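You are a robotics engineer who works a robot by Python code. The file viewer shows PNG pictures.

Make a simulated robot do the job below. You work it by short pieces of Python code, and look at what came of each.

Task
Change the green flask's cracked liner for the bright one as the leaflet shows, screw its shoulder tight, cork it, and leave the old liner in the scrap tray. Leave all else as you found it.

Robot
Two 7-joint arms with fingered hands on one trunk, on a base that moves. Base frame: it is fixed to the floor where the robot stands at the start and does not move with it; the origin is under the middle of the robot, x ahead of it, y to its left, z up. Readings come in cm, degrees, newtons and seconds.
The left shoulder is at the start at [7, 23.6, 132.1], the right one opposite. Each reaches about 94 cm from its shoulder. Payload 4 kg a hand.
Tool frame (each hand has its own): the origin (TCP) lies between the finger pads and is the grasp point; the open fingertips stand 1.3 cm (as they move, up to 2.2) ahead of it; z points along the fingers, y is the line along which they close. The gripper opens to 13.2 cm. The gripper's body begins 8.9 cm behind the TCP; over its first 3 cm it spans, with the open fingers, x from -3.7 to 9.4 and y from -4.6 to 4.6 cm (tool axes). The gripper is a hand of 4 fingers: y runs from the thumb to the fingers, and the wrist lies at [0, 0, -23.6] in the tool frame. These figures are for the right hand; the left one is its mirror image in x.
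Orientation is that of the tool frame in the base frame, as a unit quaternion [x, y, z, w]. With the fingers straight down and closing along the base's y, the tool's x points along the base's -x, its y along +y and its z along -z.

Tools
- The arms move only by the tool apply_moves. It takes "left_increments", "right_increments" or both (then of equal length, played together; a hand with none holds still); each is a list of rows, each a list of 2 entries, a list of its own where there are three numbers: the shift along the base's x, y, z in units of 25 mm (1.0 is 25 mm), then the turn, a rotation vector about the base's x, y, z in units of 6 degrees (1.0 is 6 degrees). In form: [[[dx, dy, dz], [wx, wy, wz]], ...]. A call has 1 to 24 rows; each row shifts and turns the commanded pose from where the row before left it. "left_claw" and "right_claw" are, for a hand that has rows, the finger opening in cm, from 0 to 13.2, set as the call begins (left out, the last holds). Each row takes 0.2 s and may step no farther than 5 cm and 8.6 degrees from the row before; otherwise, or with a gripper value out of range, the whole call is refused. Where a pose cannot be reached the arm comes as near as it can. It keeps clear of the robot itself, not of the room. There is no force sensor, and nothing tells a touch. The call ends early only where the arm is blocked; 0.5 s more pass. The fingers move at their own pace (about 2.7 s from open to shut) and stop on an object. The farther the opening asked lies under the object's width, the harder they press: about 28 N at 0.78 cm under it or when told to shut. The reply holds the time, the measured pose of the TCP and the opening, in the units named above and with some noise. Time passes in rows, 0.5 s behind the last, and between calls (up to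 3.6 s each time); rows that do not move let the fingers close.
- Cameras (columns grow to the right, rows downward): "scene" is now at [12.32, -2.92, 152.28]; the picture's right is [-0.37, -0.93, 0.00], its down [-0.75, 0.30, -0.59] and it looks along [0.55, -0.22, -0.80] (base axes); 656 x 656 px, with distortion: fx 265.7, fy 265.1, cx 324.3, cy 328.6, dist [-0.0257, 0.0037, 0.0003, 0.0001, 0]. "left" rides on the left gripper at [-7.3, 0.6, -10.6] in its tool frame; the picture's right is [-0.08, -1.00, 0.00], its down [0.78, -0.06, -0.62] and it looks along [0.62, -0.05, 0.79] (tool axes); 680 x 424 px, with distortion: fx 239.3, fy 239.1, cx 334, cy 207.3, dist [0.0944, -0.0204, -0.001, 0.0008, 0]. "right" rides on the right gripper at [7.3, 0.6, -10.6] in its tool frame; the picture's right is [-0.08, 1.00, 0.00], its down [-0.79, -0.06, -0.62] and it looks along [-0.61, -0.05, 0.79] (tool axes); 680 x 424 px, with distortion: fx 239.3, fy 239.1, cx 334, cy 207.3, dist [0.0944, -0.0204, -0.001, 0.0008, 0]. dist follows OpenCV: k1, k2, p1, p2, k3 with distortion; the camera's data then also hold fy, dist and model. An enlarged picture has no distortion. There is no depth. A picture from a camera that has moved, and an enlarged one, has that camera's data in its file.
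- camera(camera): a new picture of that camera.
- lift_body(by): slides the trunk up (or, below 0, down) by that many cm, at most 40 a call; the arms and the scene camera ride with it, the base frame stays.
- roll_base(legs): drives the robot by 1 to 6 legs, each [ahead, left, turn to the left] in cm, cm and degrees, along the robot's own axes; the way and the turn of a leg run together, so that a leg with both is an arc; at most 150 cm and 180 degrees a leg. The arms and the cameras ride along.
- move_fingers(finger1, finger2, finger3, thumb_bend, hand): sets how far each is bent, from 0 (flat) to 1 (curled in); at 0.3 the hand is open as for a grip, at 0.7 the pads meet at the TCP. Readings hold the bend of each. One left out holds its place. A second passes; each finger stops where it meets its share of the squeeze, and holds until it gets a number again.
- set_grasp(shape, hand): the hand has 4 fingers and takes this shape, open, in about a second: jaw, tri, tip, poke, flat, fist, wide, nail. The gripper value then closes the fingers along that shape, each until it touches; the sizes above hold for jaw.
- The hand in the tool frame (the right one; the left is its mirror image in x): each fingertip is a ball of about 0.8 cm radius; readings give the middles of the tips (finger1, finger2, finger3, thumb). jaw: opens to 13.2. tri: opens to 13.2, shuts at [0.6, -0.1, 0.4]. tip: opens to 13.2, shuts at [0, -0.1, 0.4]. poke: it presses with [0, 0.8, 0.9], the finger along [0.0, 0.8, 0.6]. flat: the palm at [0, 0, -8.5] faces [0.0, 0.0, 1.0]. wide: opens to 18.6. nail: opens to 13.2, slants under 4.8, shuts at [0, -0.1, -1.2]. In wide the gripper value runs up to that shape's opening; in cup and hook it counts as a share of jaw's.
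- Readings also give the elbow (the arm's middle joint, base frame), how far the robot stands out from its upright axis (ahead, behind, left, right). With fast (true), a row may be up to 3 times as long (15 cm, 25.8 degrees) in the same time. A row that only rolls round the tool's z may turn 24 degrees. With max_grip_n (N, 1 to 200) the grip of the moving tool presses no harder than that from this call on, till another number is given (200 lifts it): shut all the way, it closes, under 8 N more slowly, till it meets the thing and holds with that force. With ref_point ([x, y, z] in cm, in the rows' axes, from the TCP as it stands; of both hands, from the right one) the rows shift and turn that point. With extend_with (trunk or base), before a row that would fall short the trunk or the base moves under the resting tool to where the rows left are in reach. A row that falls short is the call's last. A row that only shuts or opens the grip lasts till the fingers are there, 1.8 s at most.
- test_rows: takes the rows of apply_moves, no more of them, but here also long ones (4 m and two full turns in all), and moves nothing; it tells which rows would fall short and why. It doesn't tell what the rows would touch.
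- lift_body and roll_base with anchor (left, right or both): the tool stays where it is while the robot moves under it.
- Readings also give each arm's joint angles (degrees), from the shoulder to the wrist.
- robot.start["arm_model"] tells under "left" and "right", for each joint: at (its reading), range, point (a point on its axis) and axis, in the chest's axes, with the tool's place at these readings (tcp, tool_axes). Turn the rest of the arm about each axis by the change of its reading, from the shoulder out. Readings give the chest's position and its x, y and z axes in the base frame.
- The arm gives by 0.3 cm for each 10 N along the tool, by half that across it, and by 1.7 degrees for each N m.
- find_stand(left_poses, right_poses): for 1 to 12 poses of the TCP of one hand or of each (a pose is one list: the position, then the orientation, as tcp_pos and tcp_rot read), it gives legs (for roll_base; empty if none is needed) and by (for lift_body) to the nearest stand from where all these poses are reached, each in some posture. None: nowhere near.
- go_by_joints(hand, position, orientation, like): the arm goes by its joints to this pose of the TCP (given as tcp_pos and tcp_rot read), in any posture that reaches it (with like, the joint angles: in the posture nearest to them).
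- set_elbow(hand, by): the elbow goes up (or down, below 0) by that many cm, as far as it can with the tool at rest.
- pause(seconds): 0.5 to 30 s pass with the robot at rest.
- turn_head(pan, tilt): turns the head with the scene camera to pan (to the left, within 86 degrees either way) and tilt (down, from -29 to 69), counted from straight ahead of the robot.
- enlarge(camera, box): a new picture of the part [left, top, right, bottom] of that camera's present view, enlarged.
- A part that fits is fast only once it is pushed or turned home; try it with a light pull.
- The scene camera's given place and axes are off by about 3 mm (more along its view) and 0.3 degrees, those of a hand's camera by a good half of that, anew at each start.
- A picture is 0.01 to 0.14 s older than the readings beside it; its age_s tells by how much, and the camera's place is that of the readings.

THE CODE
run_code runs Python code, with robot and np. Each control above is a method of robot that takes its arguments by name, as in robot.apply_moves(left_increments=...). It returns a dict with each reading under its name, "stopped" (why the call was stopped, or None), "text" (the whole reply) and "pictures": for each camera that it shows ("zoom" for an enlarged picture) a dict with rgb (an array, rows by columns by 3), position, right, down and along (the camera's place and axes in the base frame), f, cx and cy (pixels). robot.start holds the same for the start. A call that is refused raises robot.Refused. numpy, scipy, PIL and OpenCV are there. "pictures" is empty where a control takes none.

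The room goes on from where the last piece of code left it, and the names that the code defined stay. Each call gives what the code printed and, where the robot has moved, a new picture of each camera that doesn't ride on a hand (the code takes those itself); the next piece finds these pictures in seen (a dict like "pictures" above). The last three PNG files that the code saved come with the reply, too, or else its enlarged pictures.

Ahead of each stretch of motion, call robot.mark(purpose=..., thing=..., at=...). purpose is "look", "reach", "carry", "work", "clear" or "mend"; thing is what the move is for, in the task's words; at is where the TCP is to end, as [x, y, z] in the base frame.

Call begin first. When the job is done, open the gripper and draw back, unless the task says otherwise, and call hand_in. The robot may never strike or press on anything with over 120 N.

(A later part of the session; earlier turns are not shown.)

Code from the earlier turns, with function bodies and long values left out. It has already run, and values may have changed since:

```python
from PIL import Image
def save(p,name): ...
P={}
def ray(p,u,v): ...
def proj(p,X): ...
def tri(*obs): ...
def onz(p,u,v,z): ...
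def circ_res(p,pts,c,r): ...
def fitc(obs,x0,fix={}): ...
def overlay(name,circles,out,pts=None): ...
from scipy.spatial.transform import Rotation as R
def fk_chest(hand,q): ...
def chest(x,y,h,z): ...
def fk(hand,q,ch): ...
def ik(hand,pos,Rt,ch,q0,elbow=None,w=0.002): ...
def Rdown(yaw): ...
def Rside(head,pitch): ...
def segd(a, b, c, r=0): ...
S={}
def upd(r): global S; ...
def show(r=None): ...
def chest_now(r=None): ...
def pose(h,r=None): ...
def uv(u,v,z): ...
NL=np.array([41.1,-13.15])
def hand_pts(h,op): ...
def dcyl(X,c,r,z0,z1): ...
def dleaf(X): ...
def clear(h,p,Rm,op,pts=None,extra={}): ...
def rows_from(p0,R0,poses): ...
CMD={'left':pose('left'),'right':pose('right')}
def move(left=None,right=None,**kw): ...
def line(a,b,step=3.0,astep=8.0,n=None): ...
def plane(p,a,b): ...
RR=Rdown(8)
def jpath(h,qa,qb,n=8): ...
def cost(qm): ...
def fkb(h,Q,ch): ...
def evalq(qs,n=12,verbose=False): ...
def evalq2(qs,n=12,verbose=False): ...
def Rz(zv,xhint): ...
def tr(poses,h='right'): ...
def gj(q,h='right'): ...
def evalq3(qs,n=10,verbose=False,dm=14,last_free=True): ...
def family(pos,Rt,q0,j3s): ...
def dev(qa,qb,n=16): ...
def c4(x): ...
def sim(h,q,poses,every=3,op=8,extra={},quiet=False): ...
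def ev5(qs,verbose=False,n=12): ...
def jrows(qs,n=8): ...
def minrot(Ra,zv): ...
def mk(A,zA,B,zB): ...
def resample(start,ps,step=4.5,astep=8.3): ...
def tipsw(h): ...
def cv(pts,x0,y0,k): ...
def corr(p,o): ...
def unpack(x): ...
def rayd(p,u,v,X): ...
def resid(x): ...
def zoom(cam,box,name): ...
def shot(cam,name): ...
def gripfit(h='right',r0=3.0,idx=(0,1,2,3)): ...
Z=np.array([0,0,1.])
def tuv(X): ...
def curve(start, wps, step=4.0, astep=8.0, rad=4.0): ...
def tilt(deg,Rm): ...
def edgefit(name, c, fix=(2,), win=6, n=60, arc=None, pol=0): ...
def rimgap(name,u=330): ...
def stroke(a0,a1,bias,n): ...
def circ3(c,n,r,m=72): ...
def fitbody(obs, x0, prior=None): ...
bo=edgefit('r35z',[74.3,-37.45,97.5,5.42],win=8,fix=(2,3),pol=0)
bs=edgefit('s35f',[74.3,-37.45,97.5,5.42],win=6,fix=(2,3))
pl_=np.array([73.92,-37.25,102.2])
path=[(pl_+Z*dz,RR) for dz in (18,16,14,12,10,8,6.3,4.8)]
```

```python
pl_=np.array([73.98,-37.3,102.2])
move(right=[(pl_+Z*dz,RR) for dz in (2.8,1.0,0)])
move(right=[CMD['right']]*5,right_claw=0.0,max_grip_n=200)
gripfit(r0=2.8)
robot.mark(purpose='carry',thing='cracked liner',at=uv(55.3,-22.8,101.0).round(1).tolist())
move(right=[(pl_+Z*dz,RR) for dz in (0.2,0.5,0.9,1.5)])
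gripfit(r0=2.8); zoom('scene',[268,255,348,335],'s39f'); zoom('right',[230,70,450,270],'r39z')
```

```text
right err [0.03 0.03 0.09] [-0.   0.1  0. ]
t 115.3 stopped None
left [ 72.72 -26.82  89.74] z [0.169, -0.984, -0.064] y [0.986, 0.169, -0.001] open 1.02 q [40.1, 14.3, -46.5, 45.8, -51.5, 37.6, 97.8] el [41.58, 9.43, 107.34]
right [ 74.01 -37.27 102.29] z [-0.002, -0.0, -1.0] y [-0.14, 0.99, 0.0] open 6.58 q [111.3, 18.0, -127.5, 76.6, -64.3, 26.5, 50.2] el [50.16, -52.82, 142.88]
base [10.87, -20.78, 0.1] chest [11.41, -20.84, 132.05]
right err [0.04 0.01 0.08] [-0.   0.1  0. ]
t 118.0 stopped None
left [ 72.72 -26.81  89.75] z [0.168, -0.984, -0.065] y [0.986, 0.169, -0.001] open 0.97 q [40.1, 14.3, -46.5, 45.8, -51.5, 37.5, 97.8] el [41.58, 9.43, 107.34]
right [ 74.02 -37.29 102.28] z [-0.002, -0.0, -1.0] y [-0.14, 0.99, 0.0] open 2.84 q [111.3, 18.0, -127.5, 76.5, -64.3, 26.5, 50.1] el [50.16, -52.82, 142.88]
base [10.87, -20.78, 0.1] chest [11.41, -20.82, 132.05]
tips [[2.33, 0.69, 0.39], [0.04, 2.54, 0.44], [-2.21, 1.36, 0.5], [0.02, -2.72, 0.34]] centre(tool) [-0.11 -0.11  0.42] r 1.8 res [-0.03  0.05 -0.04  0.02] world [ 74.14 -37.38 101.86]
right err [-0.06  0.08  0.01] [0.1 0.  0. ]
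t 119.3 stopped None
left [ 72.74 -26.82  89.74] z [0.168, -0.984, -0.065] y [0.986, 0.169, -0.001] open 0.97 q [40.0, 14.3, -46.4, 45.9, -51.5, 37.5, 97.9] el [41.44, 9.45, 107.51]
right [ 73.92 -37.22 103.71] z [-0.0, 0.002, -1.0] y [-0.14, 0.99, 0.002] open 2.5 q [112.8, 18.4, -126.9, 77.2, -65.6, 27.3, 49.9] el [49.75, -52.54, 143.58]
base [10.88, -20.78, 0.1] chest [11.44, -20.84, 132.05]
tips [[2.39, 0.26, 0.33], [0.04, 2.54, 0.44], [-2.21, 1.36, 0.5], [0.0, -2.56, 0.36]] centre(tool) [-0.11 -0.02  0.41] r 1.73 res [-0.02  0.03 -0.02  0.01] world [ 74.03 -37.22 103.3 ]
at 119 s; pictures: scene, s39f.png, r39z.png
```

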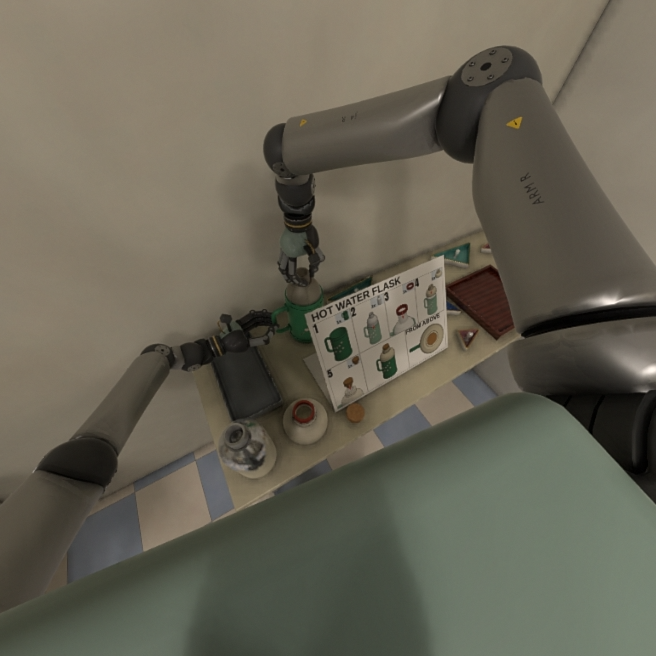

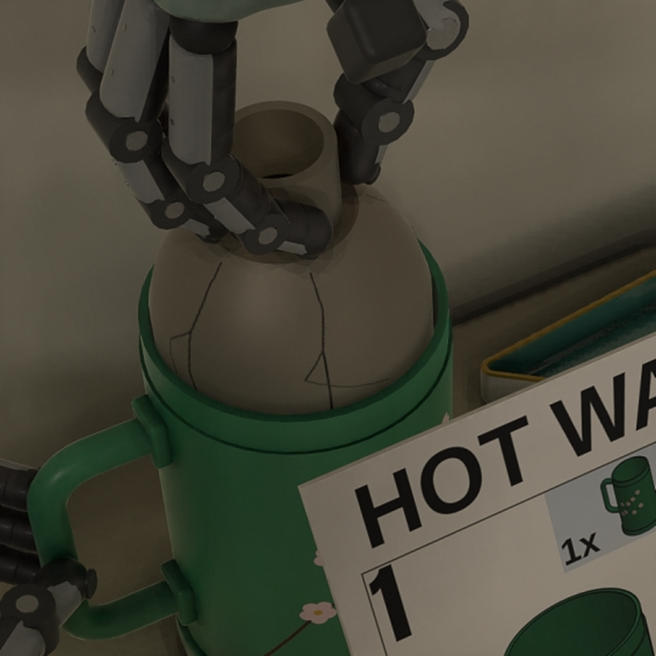

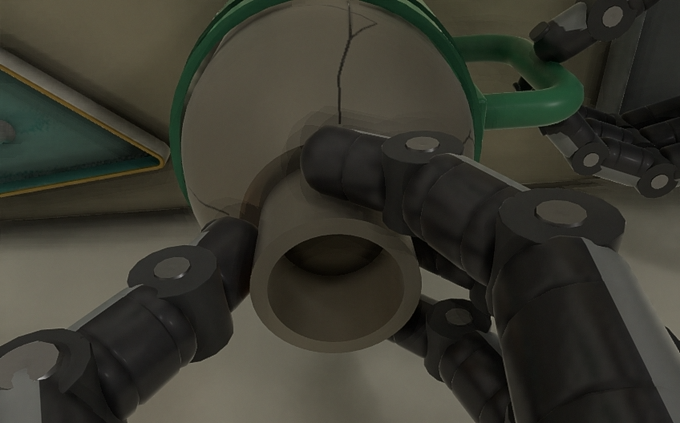

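```python
def intool(c):
    p,Rm=pose('right'); return (Rm.T@(c[:3]-p)).round(2)
c=edgefit('r39z',[74.1,-37.3,105.1,1.98],win=14,fix=(3,))[0]; print(c,intool(c))
path=[(pl_+np.array([min(0.15,(dz-1.5)*0.05),0,dz]),RR) for dz in (2.5,4,6,8.3,10.6,13,15.3,17.3,19)]
move(right=path)
gripfit(r0=2.8); zoom('scene',[235,205,375,345],'s40f'); zoom('right',[230,70,450,270],'r40z')
c=edgefit('r40z',[74.25,-37.3,122.6,1.98],win=20,fix=(3,))[0]; print(c,intool(c))
```

```text
[ 74.15 -37.08 105.09   1.98] [-0.25  0.11 -1.38]
right err [0.11 0.02 0.05] [-0.   0.1  0. ]
t 122.2 stopped None
left [ 72.73 -26.83  89.74] z [0.167, -0.984, -0.062] y [0.986, 0.168, -0.001] open 0.97 q [40.1, 14.3, -46.5, 45.7, -51.4, 37.6, 97.8] el [41.54, 9.34, 107.18]
right [ 74.24 -37.28 121.25] z [-0.002, -0.0, -1.0] y [-0.14, 0.99, 0.0] open 2.5 q [129.5, 11.6, -131.8, 67.9, -76.7, 47.3, 39.6] el [45.91, -48.78, 152.38]
base [10.87, -20.78, 0.1] chest [11.43, -20.84, 132.09]
tips [[2.26, 0.29, 0.43], [0.04, 2.54, 0.44], [-2.21, 1.36, 0.5], [0.0, -2.56, 0.36]] centre(tool) [-0.18 -0.03  0.43] r 1.71 res [-0.05  0.07 -0.05  0.03] world [ 74.42 -37.28 120.82]
[ 74.56 -37.17 122.38   1.98] [-0.33  0.06 -1.13]
at 122 s; pictures: scene, s40f.png, r40z.png
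```

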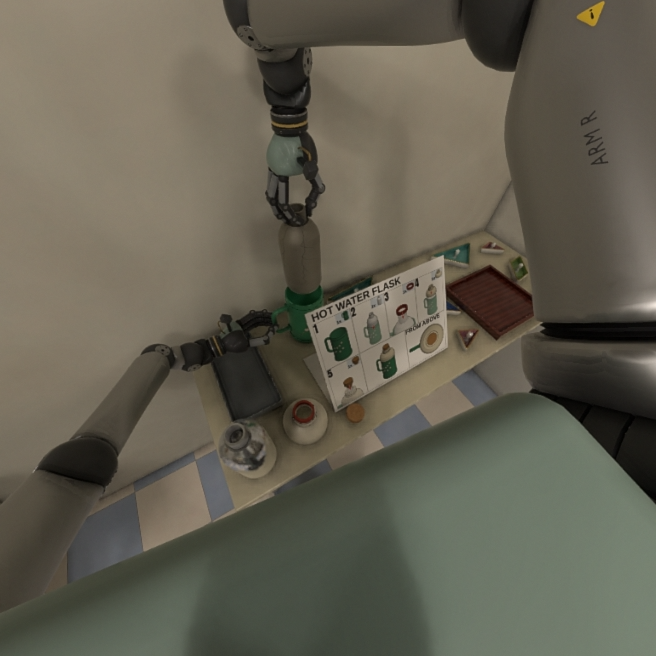

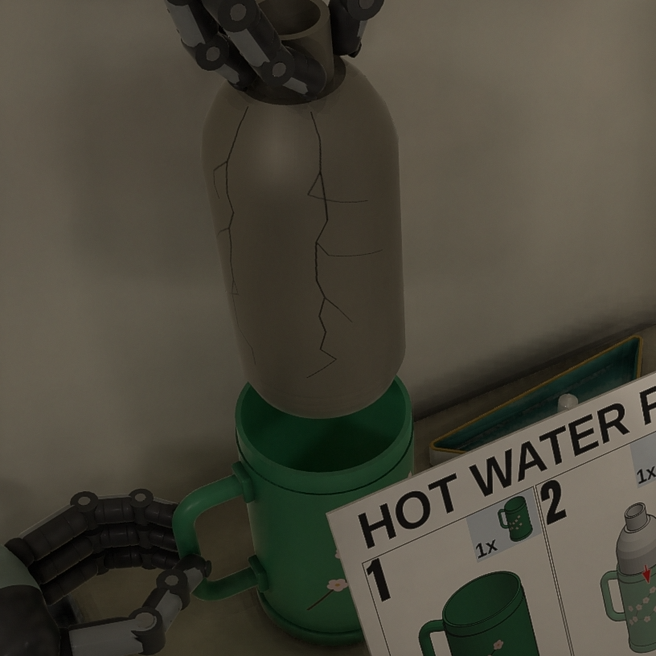

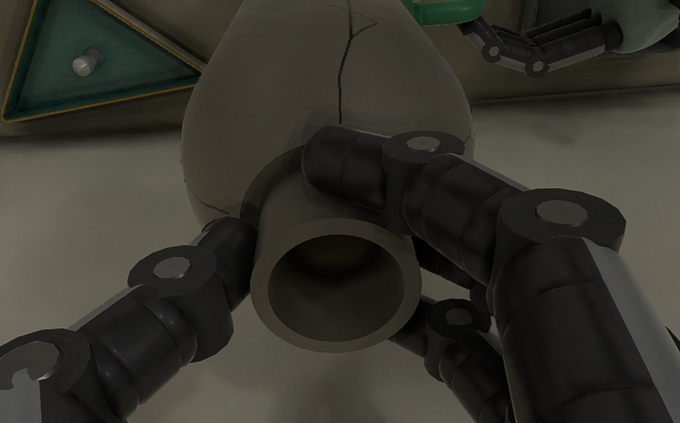

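```python
FL=np.array([74.3,-37.4])
def left_obst():
    p,Rm=pose('left'); X=hand_pts('left',1.5)@Rm.T+p
    pts=fk('left',np.array(S['left_joint angles']),chest_now())[2]; t=np.linspace(0,1,8)[:,None]
    A=np.vstack([pts[2]+(pts[3]-pts[2])*t,pts[3]+(pts[4]-pts[3])*t,pts[4]+(pts[5]-pts[4])*t[::3]])
    return np.vstack([X,A]),np.r_[np.zeros(len(X)),np.full(len(A),5.5)]
def load_clear(path,drop,h,r,others):
    X,rad=left_obst(); out={'left':99,'leaf':99}
    for (p,_) in path:
        z0=p[2]-drop; out['left']=min(out['left'],(dcyl(X,p,r,z0,z0+h)-rad).min())
        Y=np.vstack([circ3((p[0],p[1],z),Z,r,24) for z in np.linspace(z0,z0+h,12)]); out['leaf']=min(out['leaf'],dleaf(Y).min())
        for k,o in others.items(): out[k]=min(out.get(k,99),dcyl(Y,*o).min())
    return {k:round(float(v),1) for k,v in out.items()}
TR=uv(55.2,-22.8,0)
path=curve(CMD['right'],[(np.array([66.5,-26,122.5]),RR),(TR+Z*121,RR),(TR+Z*102.3,RR)],step=3.0,rad=3)
ch=chest_now(); print(len(path)); sim('right',S['right_joint angles'],path,op=3.5)
cl=load_clear(path,20.7,22,4.8,dict(new=(NL,4.8,80,102.1),flask=(FL,5.6,80,97.6),sh=((45.2,-27.1),5.8,80,89.3))); print(cl)
t=tr(path); print(t)
if 'every row' in t and min(cl.values())>2:
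    move(right=path); shot('right','r41'); zoom('scene',[195,320,315,440],'s41'); gripfit(r0=2.8)
```

```text
16
0 [ 73. -35. 121.] [ 130.   11. -129.   71.  -77.   46.   44.] 0.0 [ 46. -49. 153.]
3 [ 68. -28. 122.] [ 131.   10. -120.   80.  -77.   44.   56.] 0.0 [ 45. -47. 154.]
6 [ 63. -21. 122.] [ 131.    6. -112.   86.  -77.   41.   69.] 0.0 [ 45. -45. 154.]
9 [ 58. -15. 119.] [ 128.    2. -105.   91.  -75.   38.   81.] 0.0 [ 46. -42. 153.]
12 [ 58. -15. 111.] [ 120.    1. -108.   95.  -70.   28.   86.] 0.0 [ 49. -42. 149.]
15 [ 58. -15. 102.] [ 111.   -0. -113.   95.  -65.   19.   88.] 0.0 [ 51. -41. 144.]
worst {'wall': 7.4, 'leaf': 13.4, 'flask': 13.6, 'liner': 8.4, 'table': 18.0} err 0.02
{'left': 2.3, 'leaf': 5.5, 'new': 7.3, 'flask': 3.2, 'sh': 7.0}
every row is in reach
right fingertips at the last pose, as now bent (base frame): [[55.6, -14.9, 102.0], [57.5, -12.4, 101.9], [60.0, -13.2, 101.9], [58.2, -17.5, 102.1]]
right err [ 0.03 -0.05 -0.01] [-0.   0.1  0. ]
t 126.5 stopped None
left [ 72.73 -26.76  89.74] z [0.17, -0.983, -0.063] y [0.985, 0.171, -0.002] open 0.97 q [40.1, 14.3, -46.5, 45.7, -51.5, 37.6, 97.8] el [41.54, 9.34, 107.18]
right [ 57.87 -14.95 102.29] z [-0.002, -0.0, -1.0] y [-0.14, 0.99, 0.0] open 2.4 q [114.4, -0.9, -116.3, 96.8, -60.7, 21.1, 89.7] el [50.15, -40.89, 145.34]
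base [10.87, -20.78, 0.1] chest [11.42, -20.65, 132.05]
tips [[2.24, 0.26, 0.51], [0.04, 2.54, 0.44], [-2.21, 1.36, 0.5], [0.03, -2.52, 0.29]] centre(tool) [-0.19 -0.01  0.44] r 1.69 res [-0.05  0.07 -0.05  0.03] world [ 58.05 -14.93 101.85]
at 127 s; pictures: scene, r41.png, s41.png
```

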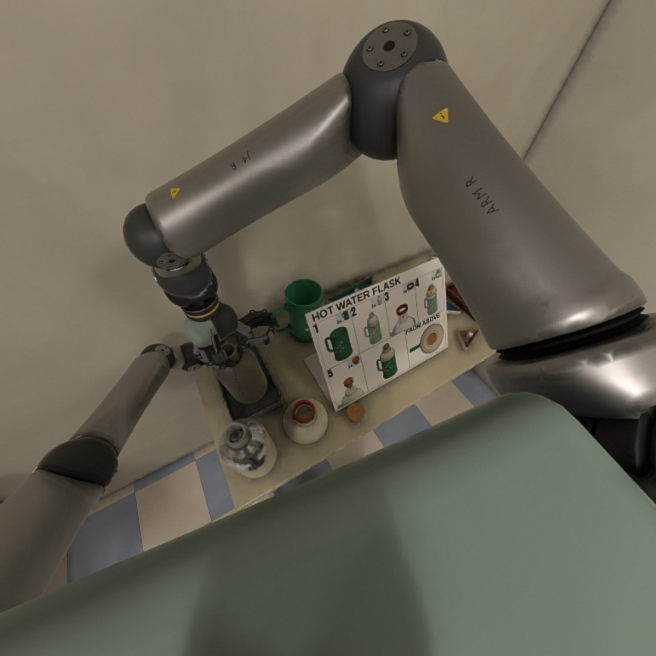

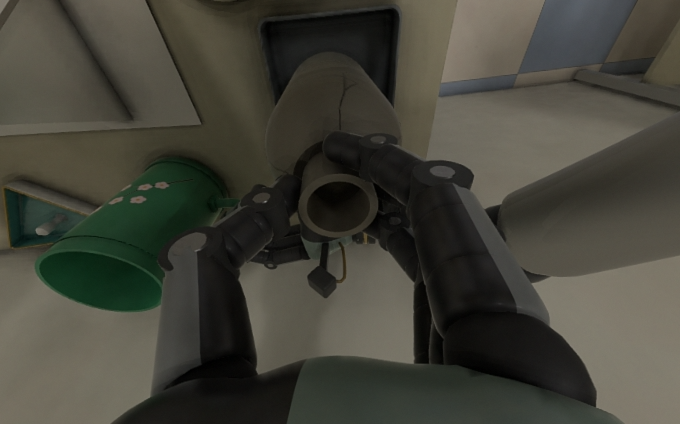

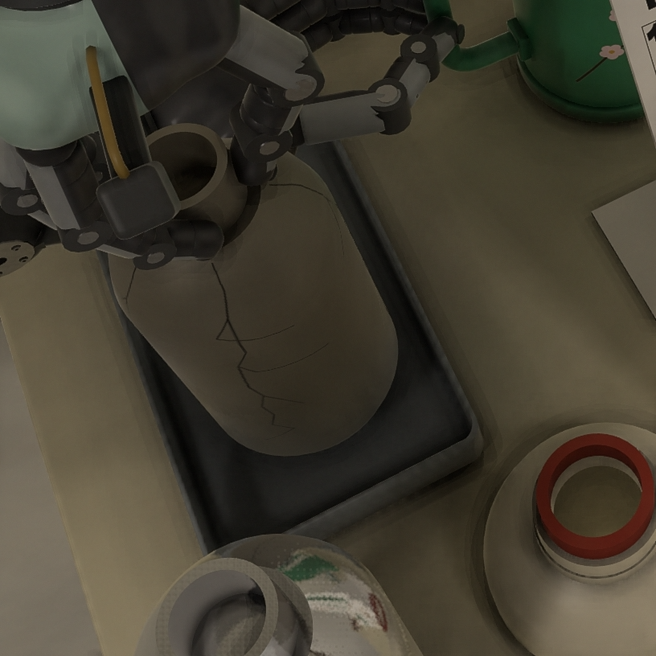

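```python
move(right=[(TR+Z*z,RR) for z in (101.6,101.15,100.85)])
zoom('right',[230,70,450,270],'r42z')
robot.mark(purpose='clear',thing='cracked liner',at=(TR+Z*106).round(1).tolist())
move(right=[CMD['right']]*2,right_claw=6.8)
zoom('right',[230,70,450,270],'r43z'); print(S['right_fingertips'])
print(edgefit('r43z',[58.05,-14.9,102.3,1.98],win=20,fix=(3,)))
```

```text
right err [-0.01 -0.    0.46] [ 0.   0.  -0.1]
t 127.4 stopped None
left [ 72.68 -26.76  89.75] z [0.173, -0.983, -0.064] y [0.985, 0.173, -0.0] open 0.97 q [40.2, 14.3, -46.6, 45.5, -51.4, 37.7, 97.8] el [41.54, 9.34, 107.18]
right [ 57.83 -14.9  101.31] z [0.0, 0.0, -1.0] y [-0.138, 0.99, 0.0] open 2.41 q [113.1, -1.3, -116.8, 96.3, -60.4, 19.8, 89.7] el [50.45, -40.89, 144.49]
base [10.88, -20.78, 0.1] chest [11.25, -20.77, 132.14]
right err [0.11 0.11 0.08] [-0.1  0.1  0. ]
t 129.9 stopped None
left [ 72.71 -26.76  89.75] z [0.171, -0.983, -0.062] y [0.985, 0.171, -0.001] open 0.97 q [40.1, 14.3, -46.6, 45.6, -51.5, 37.6, 97.8] el [41.54, 9.34, 107.18]
right [ 57.95 -14.79 100.93] z [-0.002, -0.002, -1.0] y [-0.14, 0.99, -0.002] open 6.92 q [112.8, -1.5, -117.0, 96.3, -60.2, 19.6, 89.8] el [50.34, -40.76, 144.24]
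base [10.87, -20.78, 0.1] chest [11.47, -20.72, 131.98]
[[2.34, 4.19, 0.46], [-0.02, 4.34, 0.61], [-2.31, 4.23, 0.5], [0.01, -4.34, 0.37]]
(array([ 57.81, -14.91, 103.15,   1.98]), 43, 0.06)
at 130 s; pictures: scene, r42z.png, r43z.png
```

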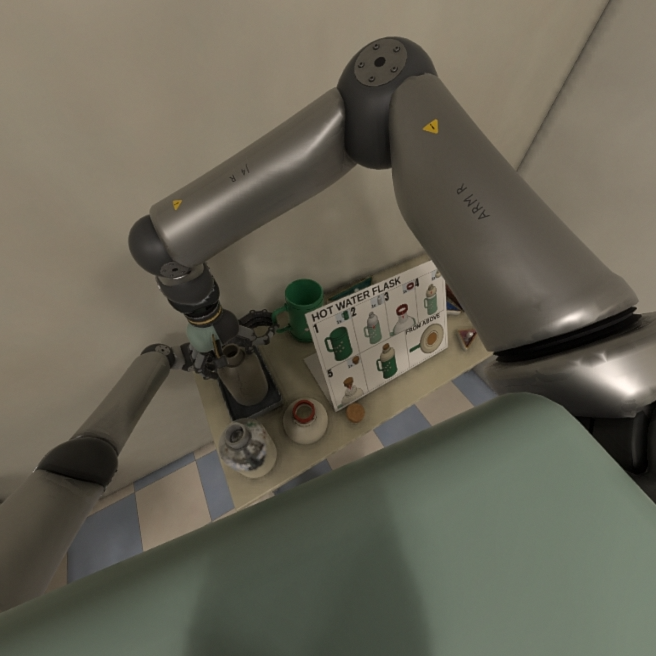

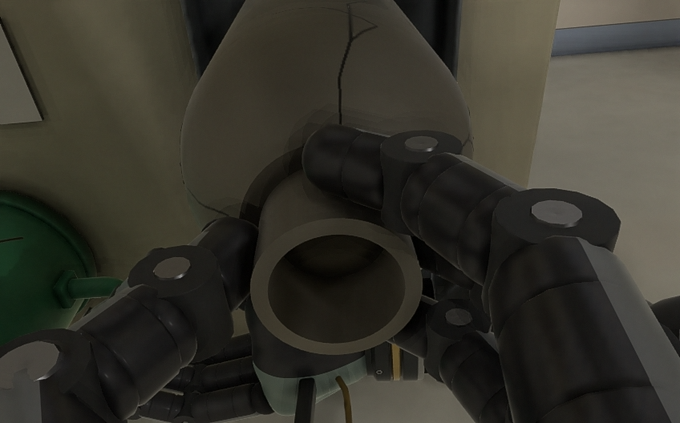

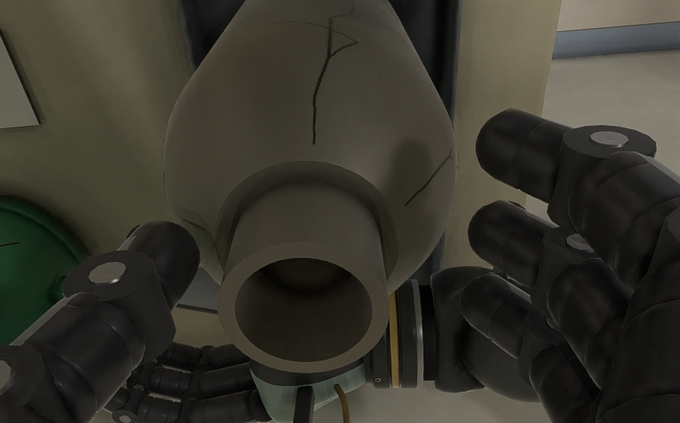

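```python
OL=np.array([58.1,-15.15])
path=line(CMD['right'],(TR+Z*104,RR),step=1.6)
path+=curve(path[-1],[(TR+Z*107.5,RR),(np.array([43,-13.3,107.8]),RR),(np.array([41.05,-13.1,105]),RR)],step=3.5,rad=2.5)
ch=chest_now(); sim('right',S['right_joint angles'],path,op=7,extra=dict(old=(OL,2,99,102.7)))
t=tr(path+[(np.array([41.05,-13.1,100.7]),RR),(np.array([41.05,-13.1,125.5]),RR),(np.array([62,-20,125.5]),RR),(np.array([74.3,-37.4,121]),RR)]); print(t)
if 'every row' in t:
    robot.mark(purpose='reach',thing='bright liner',at=[41.05,-13.1,100.7])
    move(right=path,right_claw=6.6); zoom('right',[230,30,450,230],'r44z'); zoom('scene',[268,258,348,338],'s44f')
    c=edgefit('r44z',[41.07,-13.07,102.1,1.98],win=14,fix=(3,))[0]; print(c); overlay('r44z',[c],'o1.png')
```

```text
0 [ 58. -15. 102.] [ 114.   -1. -116.   96.  -61.   21.   89.] 0.0 [ 50. -41. 145.]
3 [ 54. -14. 108.] [ 120.    1. -110.  104.  -64.   24.   96.] 0.0 [ 49. -42. 148.]
6 [ 43. -13. 107.] [ 120.   -2. -102.  119.  -64.   20.  114.] 0.0 [ 49. -40. 149.]
7 [ 41. -13. 105.] [ 118.   -4. -102.  121.  -63.   16.  118.] 0.0 [ 49. -38. 147.]
worst {'wall': 19.0, 'leaf': 13.2, 'flask': 17.7, 'liner': 1.2, 'table': 18.1, 'old': 2.1} err 0.01
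every row is in reach
right fingertips at the last pose, as now bent (base frame): [[71.5, -33.6, 120.6], [73.8, -33.2, 120.6], [76.0, -32.9, 120.6], [74.9, -41.8, 120.7]]
right err [0.14 0.11 0.22] [-0.1  0.1 -0.1]
t 132.0 stopped None
left [ 72.71 -26.75  89.75] z [0.171, -0.983, -0.062] y [0.985, 0.171, -0.001] open 0.96 q [40.2, 14.2, -46.6, 45.4, -51.4, 37.8, 97.8] el [41.54, 9.34, 107.18]
right [ 41.19 -12.99 105.22] z [-0.002, -0.002, -1.0] y [-0.138, 0.99, -0.002] open 6.57 q [118.1, -4.4, -101.9, 121.3, -63.5, 16.6, 118.9] el [48.77, -38.2, 147.64]
base [10.87, -20.78, 0.1] chest [11.42, -20.68, 131.98]
[ 41.01 -13.14 102.24   1.98]
at 132 s; pictures: scene, r44z.png, s44f.png, o1.png
```

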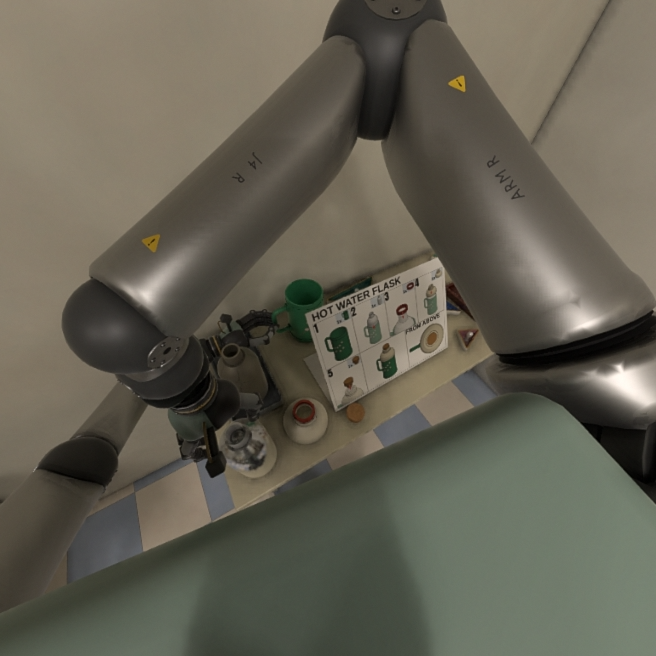

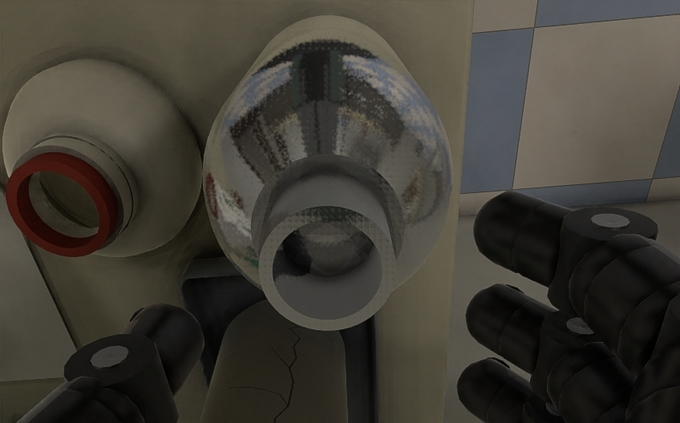

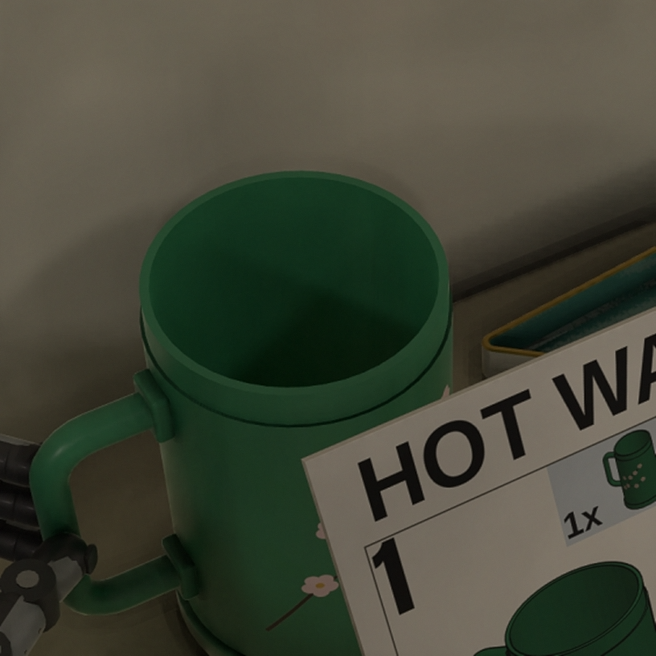

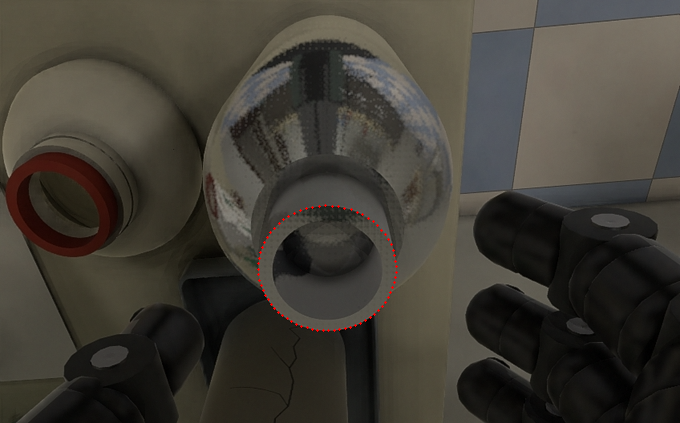

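```python
print('body',edgefit('s44f',[74.3,-37.4,97.5,5.42],win=8,fix=(2,)),edgefit('s44f',[74.3,-37.4,97.5,5.05],win=5,fix=(2,)))
pn=np.array([40.93,-13.17,100.65])
move(right=[(pn+Z*dz,RR) for dz in (2.6,1.0,0)])
move(right=[CMD['right']]*5,right_claw=0.0,max_grip_n=200)
gripfit(r0=2.8); zoom('right',[230,70,450,270],'r45z')
robot.mark(purpose='carry',thing='bright liner',at=[74.3,-37.4,102.2])
move(right=[(pn+Z*dz,RR) for dz in (0.2,0.5,0.9,1.5)])
gripfit(r0=2.8); zoom('right',[230,70,450,270],'r46z'); zoom('scene',[195,395,295,495],'s46')
```

```text
body (array([ 74.39, -37.32,  97.5 ,   5.35]), 52, 0.003) (array([ 74.39, -37.32,  97.5 ,   5.  ]), 60, 0.001)
right err [-0.01  0.18  0.19] [-0.   0.1 -0.1]
t 132.9 stopped None
left [ 72.72 -26.75  89.75] z [0.169, -0.984, -0.06] y [0.986, 0.169, -0.001] open 0.96 q [40.2, 14.2, -46.6, 45.5, -51.4, 37.7, 97.8] el [41.54, 9.34, 107.18]
right [ 40.92 -12.99 100.84] z [-0.002, -0.0, -1.0] y [-0.138, 0.99, 0.0] open 6.57 q [113.2, -6.7, -106.5, 120.4, -62.1, 10.4, 118.5] el [49.79, -37.23, 144.77]
base [10.87, -20.78, 0.1] chest [11.44, -20.69, 131.98]
right err [-0.01  0.17  0.19] [ 0.   0.  -0.1]
t 135.7 stopped None
left [ 72.71 -26.75  89.75] z [0.169, -0.984, -0.06] y [0.986, 0.169, -0.001] open 1.0 q [40.2, 14.2, -46.6, 45.5, -51.5, 37.7, 97.8] el [41.54, 9.34, 107.18]
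right [ 40.92 -13.   100.84] z [0.0, 0.0, -1.0] y [-0.138, 0.99, 0.0] open 2.36 q [113.2, -6.7, -106.5, 120.4, -62.1, 10.4, 118.5] el [49.79, -37.23, 144.77]
base [10.87, -20.78, 0.1] chest [11.42, -20.69, 131.97]
tips [[2.28, 1.08, 0.55], [0.04, 2.37, 0.49], [-2.35, 0.89, 0.71], [-0.01, -2.84, 0.38]] centre(tool) [ 0.01 -0.23  0.53] r 1.81 res [ 0.01 -0.01  0.01 -0.  ] world [ 40.94 -13.23 100.31]
right err [ 0.14  0.13 -0.09] [ 0.1  0.  -0.1]
t 137.0 stopped None
left [ 72.71 -26.75  89.75] z [0.169, -0.984, -0.06] y [0.986, 0.169, -0.001] open 1.0 q [40.2, 14.2, -46.6, 45.5, -51.5, 37.7, 97.8] el [41.54, 9.34, 107.18]
right [ 41.07 -13.04 102.06] z [-0.0, 0.002, -1.0] y [-0.138, 0.99, 0.002] open 2.34 q [114.4, -5.9, -104.9, 120.8, -62.8, 12.1, 118.7] el [49.31, -37.65, 145.38]
base [10.87, -20.78, 0.1] chest [11.44, -20.69, 131.98]
tips [[2.36, 0.89, 0.57], [0.04, 2.37, 0.49], [-2.25, 0.83, 0.49], [0.03, -2.71, 0.32]] centre(tool) [ 0.07 -0.17  0.47] r 1.73 res [-0.01  0.01 -0.01  0.  ] world [ 41.03 -13.22 101.59]
at 137 s; pictures: scene, r45z.png, r46z.png, s46.png
```

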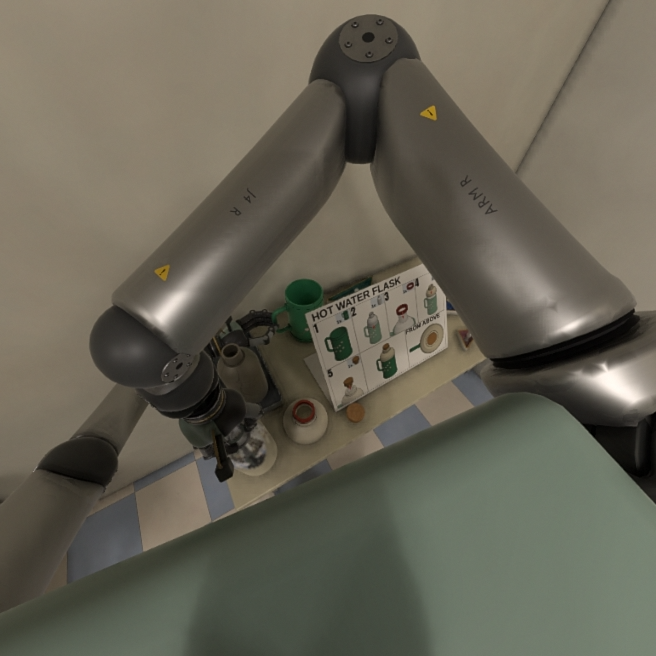

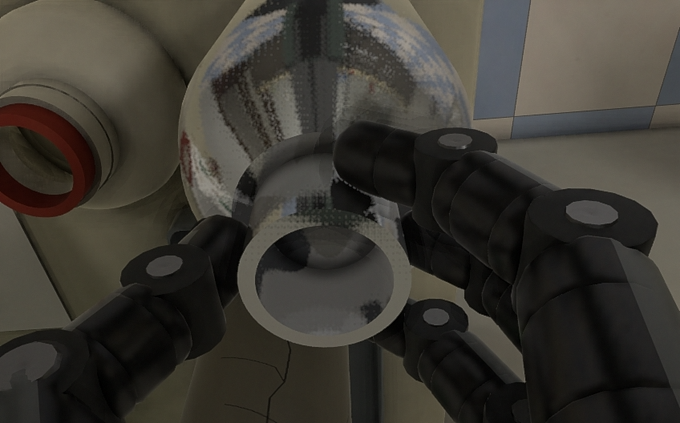

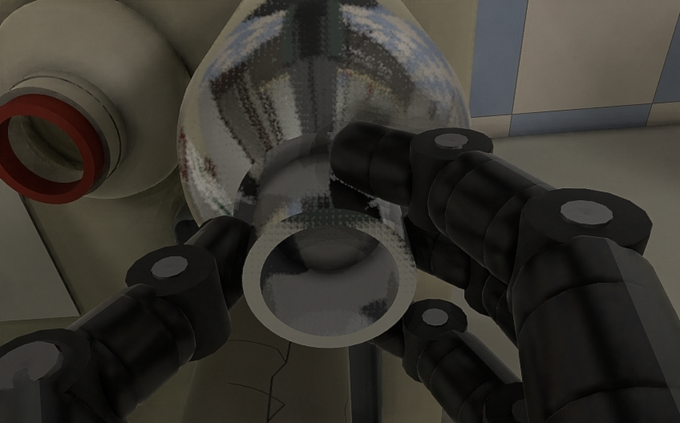

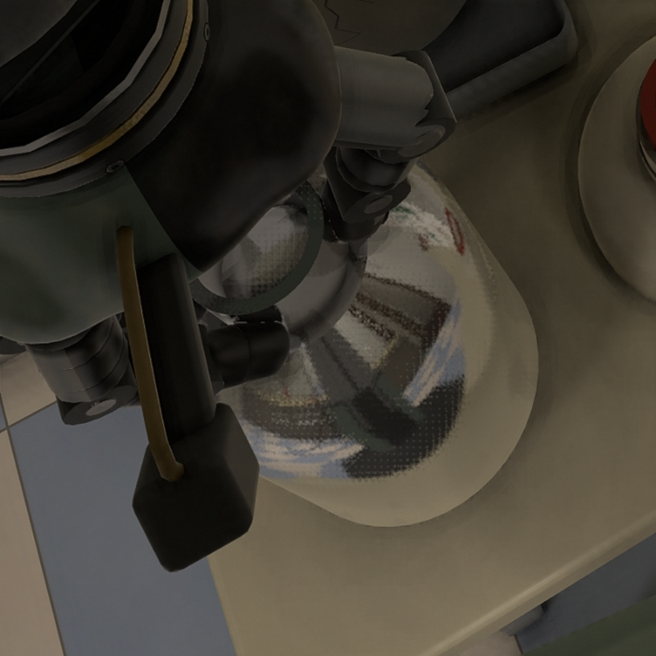

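```python
pi_=np.array([74.3,-37.25,120.2])
path=curve(CMD['right'],[(np.array([42,-14,126.0]),RR),(np.array([65,-23.5,126.0]),RR),(pi_+np.array([-0.5,0.8,3.5]),RR),(pi_,RR)],step=3.3,rad=4)
print(len(path)); sim('right',S['right_joint angles'],path,op=3.5)
cl=load_clear(path,20.7,22,4.8,dict(old=(OL,4.8,80,99.7),oldneck=(OL,2,80,102.7),flask=(FL,5.6,80,97.6),sh=((45.2,-27.1),5.8,80,89.3))); print(cl)
t=tr(path); print(t)
if 'every row' in t and min(cl.values())>1.5:
    move(right=path); gripfit(r0=2.8); zoom('scene',[240,205,370,335],'s47'); zoom('right',[230,0,450,250],'r47z'); zoom('left',[230,0,470,130],'l47z')
```

```text
20
0 [ 41. -13. 105.] [ 118.   -4. -102.  122.  -64.   16.  118.] 0.0 [ 49. -39. 147.]
3 [ 42. -14. 115.] [127.   2. -92. 120. -69.  31. 116.] 0.0 [ 46. -42. 153.]
6 [ 43. -14. 125.] [136.   6. -88. 113. -74.  44. 106.] 0.0 [ 42. -44. 157.]
9 [ 52. -18. 126.] [ 138.    9. -100.  103.  -77.   45.   87.] 0.0 [ 42. -46. 157.]
12 [ 61. -22. 126.] [ 137.    8. -112.   88.  -77.   47.   69.] 0.0 [ 43. -46. 157.]
15 [ 68. -28. 125.] [ 136.    7. -124.   77.  -76.   50.   54.] 0.0 [ 44. -46. 156.]
18 [ 73. -36. 123.] [ 132.    9. -135.   69.  -74.   51.   42.] 0.0 [ 45. -47. 154.]
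19 [ 74. -37. 120.] [ 130.   11. -135.   69.  -72.   49.   42.] 0.0 [ 46. -48. 152.]
worst {'wall': 6.0, 'leaf': 16.3, 'flask': 12.3, 'liner': 1.6, 'table': 21.1} err 0.02
{'left': 5.7, 'leaf': 5.7, 'old': 5.5, 'oldneck': 2.6, 'flask': 1.9, 'sh': 3.7}
every row is in reach
right fingertips at the last pose, as now bent (base frame): [[71.9, -36.6, 119.8], [74.0, -34.8, 119.8], [76.5, -36.1, 119.8], [74.7, -39.8, 120.0]]
right err [0.12 0.08 0.09] [ 0.1  0.  -0.1]
t 141.9 stopped None
left [ 72.72 -26.82  89.74] z [0.17, -0.983, -0.063] y [0.985, 0.171, -0.002] open 0.98 q [40.0, 14.4, -46.4, 45.9, -51.5, 37.5, 97.9] el [41.61, 9.31, 107.07]
right [ 74.42 -37.17 120.29] z [-0.0, 0.002, -1.0] y [-0.138, 0.99, 0.002] open 2.34 q [132.0, 10.3, -138.0, 71.4, -67.7, 50.7, 45.5] el [45.16, -48.38, 153.32]
base [10.87, -20.78, 0.1] chest [11.46, -20.89, 131.94]
tips [[2.34, 0.82, 0.48], [0.04, 2.37, 0.49], [-2.25, 0.83, 0.49], [-0.03, -2.61, 0.23]] centre(tool) [ 0.04 -0.12  0.42] r 1.69 res [-0.    0.01 -0.    0.  ] world [ 74.39 -37.3  119.87]
at 142 s; pictures: scene, s47.png, r47z.png, l47z.png
```

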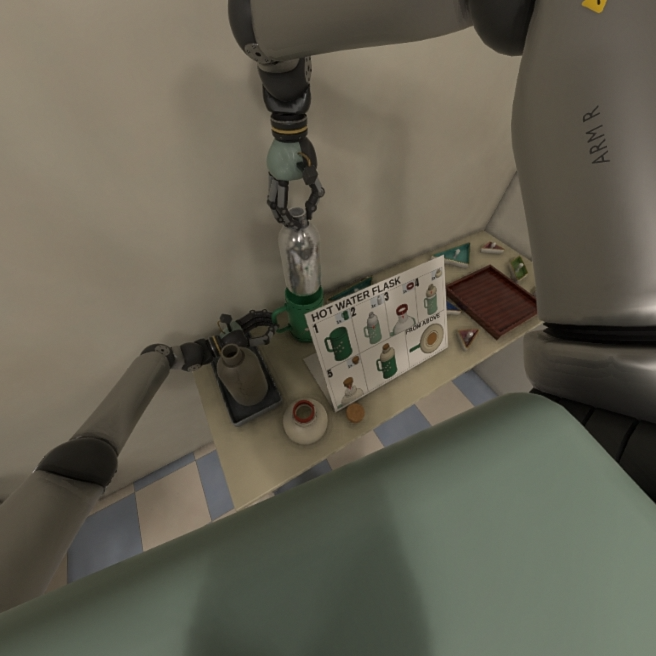

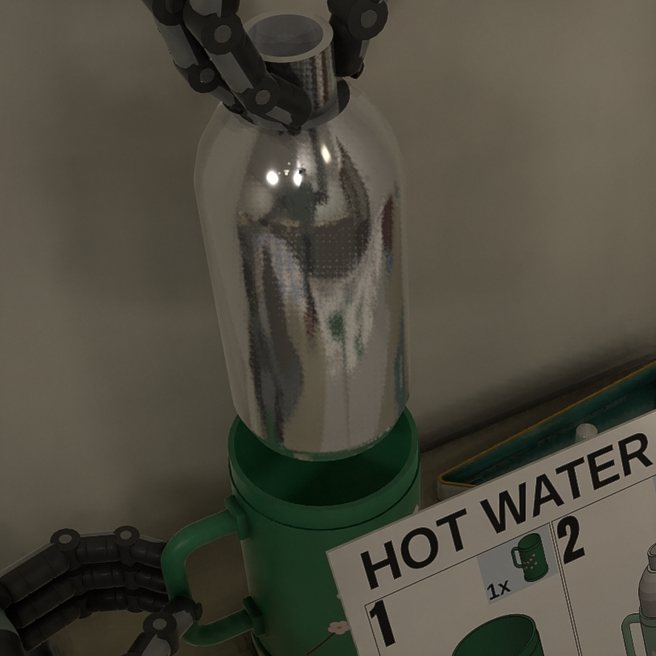

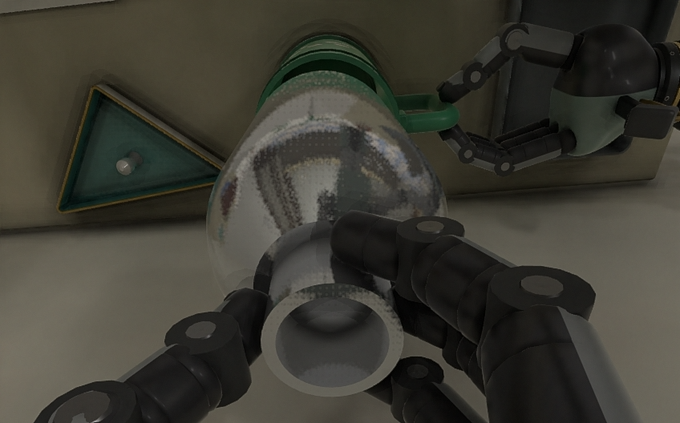

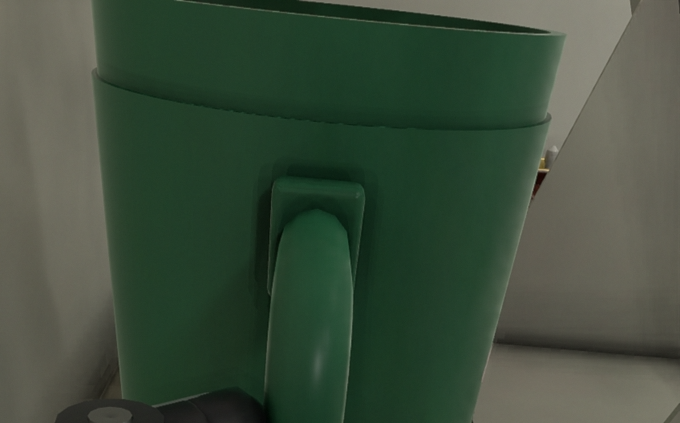

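```python
zoom('scene',[275,262,335,322],'s47f'); zoom('right',[285,10,385,90],'r47f')
for n in ('s47f','r47f'): Image.fromarray(np.clip(P[n]['rgb']*1.9,0,255).astype(np.uint8)).save(n+'b.png')
zoom('right',[220,100,450,240],'r47t'); Image.fromarray(np.clip(P['r47t']['rgb']*1.7,0,255).astype(np.uint8)).save('r47tb.png')
```

```text
at 142 s; pictures: r47fb.png, r47t.png, r47tb.png
```

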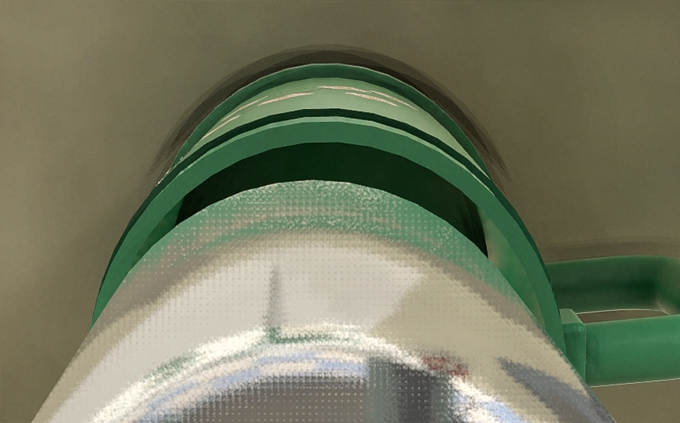

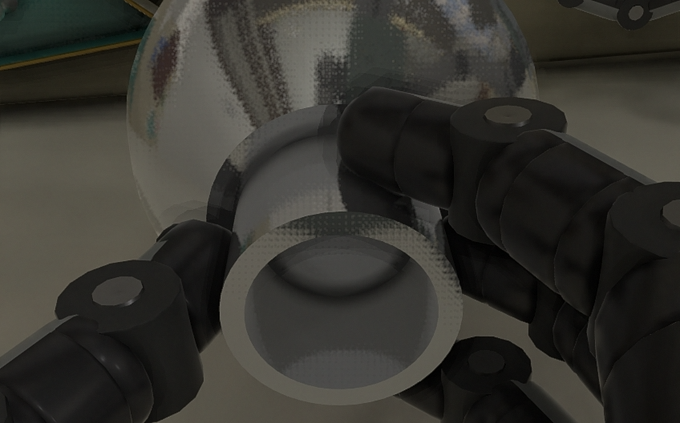

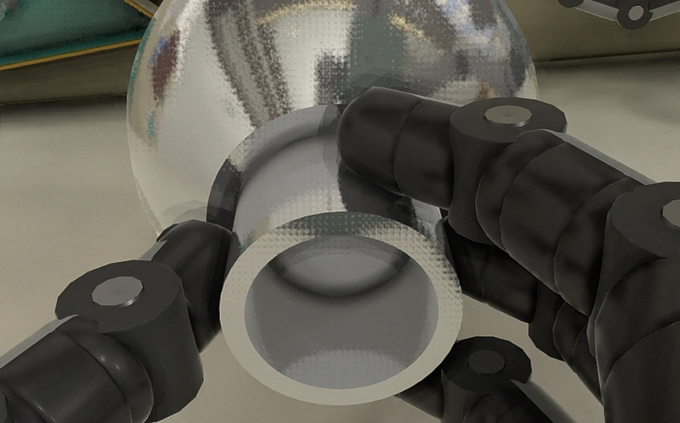

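```python
ct=edgefit('r47t',[74.4,-37.2,121.7,1.98],win=20,fix=(3,)); print('top',ct)
rim_r=edgefit('r47f',[74.39,-37.32,97.5,5.0],win=10,fix=(2,3),arc=(140,235)); print('rim r',rim_r)
rim_s=edgefit('s47f',[74.39,-37.32,97.5,5.0],win=8,fix=(2,3),arc=(80,240)); print('rim s',rim_s)
fr=[(135,268),(180,225),(230,197),(315,180),(400,193),(450,225),(487,258)]
for r_,z_ in ((4.6,100.0),(4.4,99.7),(4.7,100.2)):
    print(r_,z_,fitc([('r47f',fr)],[74.4,-37.3,z_,r_],{2:z_,3:r_}),fitc([('r47f',fr)],[74.4,-37.3,z_,r_],{2:z_}))
Image.fromarray(np.clip(P['s47f']['rgb']*1.9,0,255).astype(np.uint8)).save('o1.png')
```

```text
top (array([ 74.27, -37.13, 121.64,   1.98]), 60, 0.011)
rim r (array([ 74.27, -37.36,  97.5 ,   5.  ]), 59, 0.002)
rim s (array([ 74.41, -37.4 ,  97.5 ,   5.  ]), 60, 0.001)
4.6 100.0 (array([ 74.24, -37.55, 100.  ,   4.6 ]), 0.048) (array([ 74.64, -37.51, 100.  ,   4.95]), 0.019)
4.4 99.7 (array([ 74.03, -37.57,  99.7 ,   4.4 ]), 0.082) (array([ 74.71, -37.51,  99.7 ,   5.  ]), 0.019)
4.7 100.2 (array([ 74.34, -37.53, 100.2 ,   4.7 ]), 0.033) (array([ 74.59, -37.51, 100.2 ,   4.92]), 0.019)
at 142 s; pictures: o1.png
```

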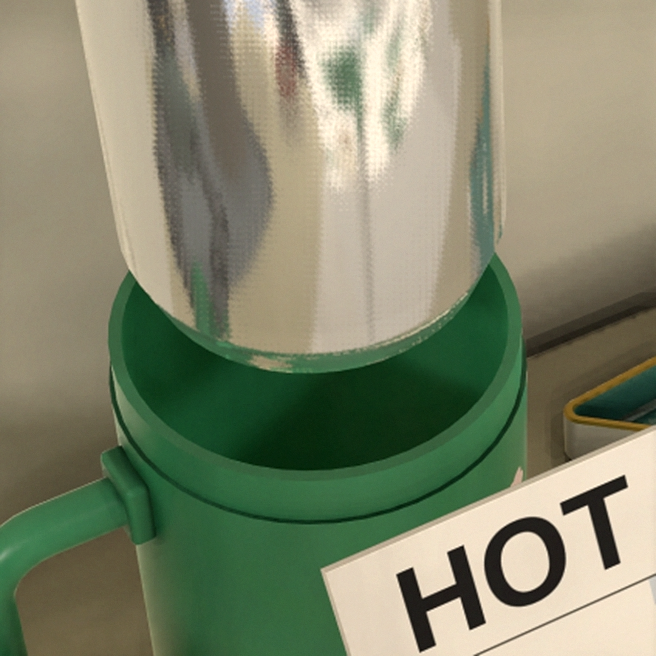

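```python
print(fitc([('s47f',[(120,248),(150,290),(200,326),(300,354),(400,337),(460,298),(504,238)])],[74.4,-37.4,100.9,4.72],{2:100.9}))
print(fitc([('r47f',fr),('s47f',[(120,248),(150,290),(200,326),(300,354),(400,337),(460,298),(504,238)])],[74.4,-37.4,100.9,4.72]))
Ri=R.from_rotvec([np.radians(0.9),0,0]).as_matrix()@RR
pi2=np.array([74.32,-37.43,0])
move(right=[(pi2+Z*z,Ri) for z in (119.4,118.6,117.8,117.0,116.0,115.0)])
gripfit(r0=2.8); zoom('scene',[240,215,370,345],'s48'); zoom('right',[250,0,430,150],'r48z')
```

```text
(array([ 74.98, -37.78, 100.9 ,   4.87]), 0.066)
(array([ 74.34, -37.57, 101.49,   4.77]), 0.056)
right err [0.   0.03 0.05] [ 0.1 -0.   0.1]
t 143.5 stopped None
left [ 72.75 -26.83  89.74] z [0.168, -0.984, -0.065] y [0.986, 0.169, -0.001] open 0.98 q [40.1, 14.3, -46.4, 45.8, -51.5, 37.5, 97.8] el [41.25, 9.34, 107.25]
right [ 74.32 -37.4  115.05] z [0.001, 0.018, -1.0] y [-0.142, 0.99, 0.018] open 2.34 q [126.3, 14.8, -133.2, 75.1, -66.7, 42.1, 47.9] el [46.51, -51.22, 150.64]
base [10.88, -20.78, 0.1] chest [11.48, -20.91, 131.99]
tips [[2.34, 0.82, 0.48], [0.04, 2.37, 0.49], [-2.25, 0.83, 0.49], [-0.03, -2.61, 0.23]] centre(tool) [ 0.04 -0.12  0.42] r 1.69 res [-0.    0.01 -0.    0.  ] world [ 74.3  -37.52 114.63]
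at 143 s; pictures: scene, s48.png, r48z.png
```

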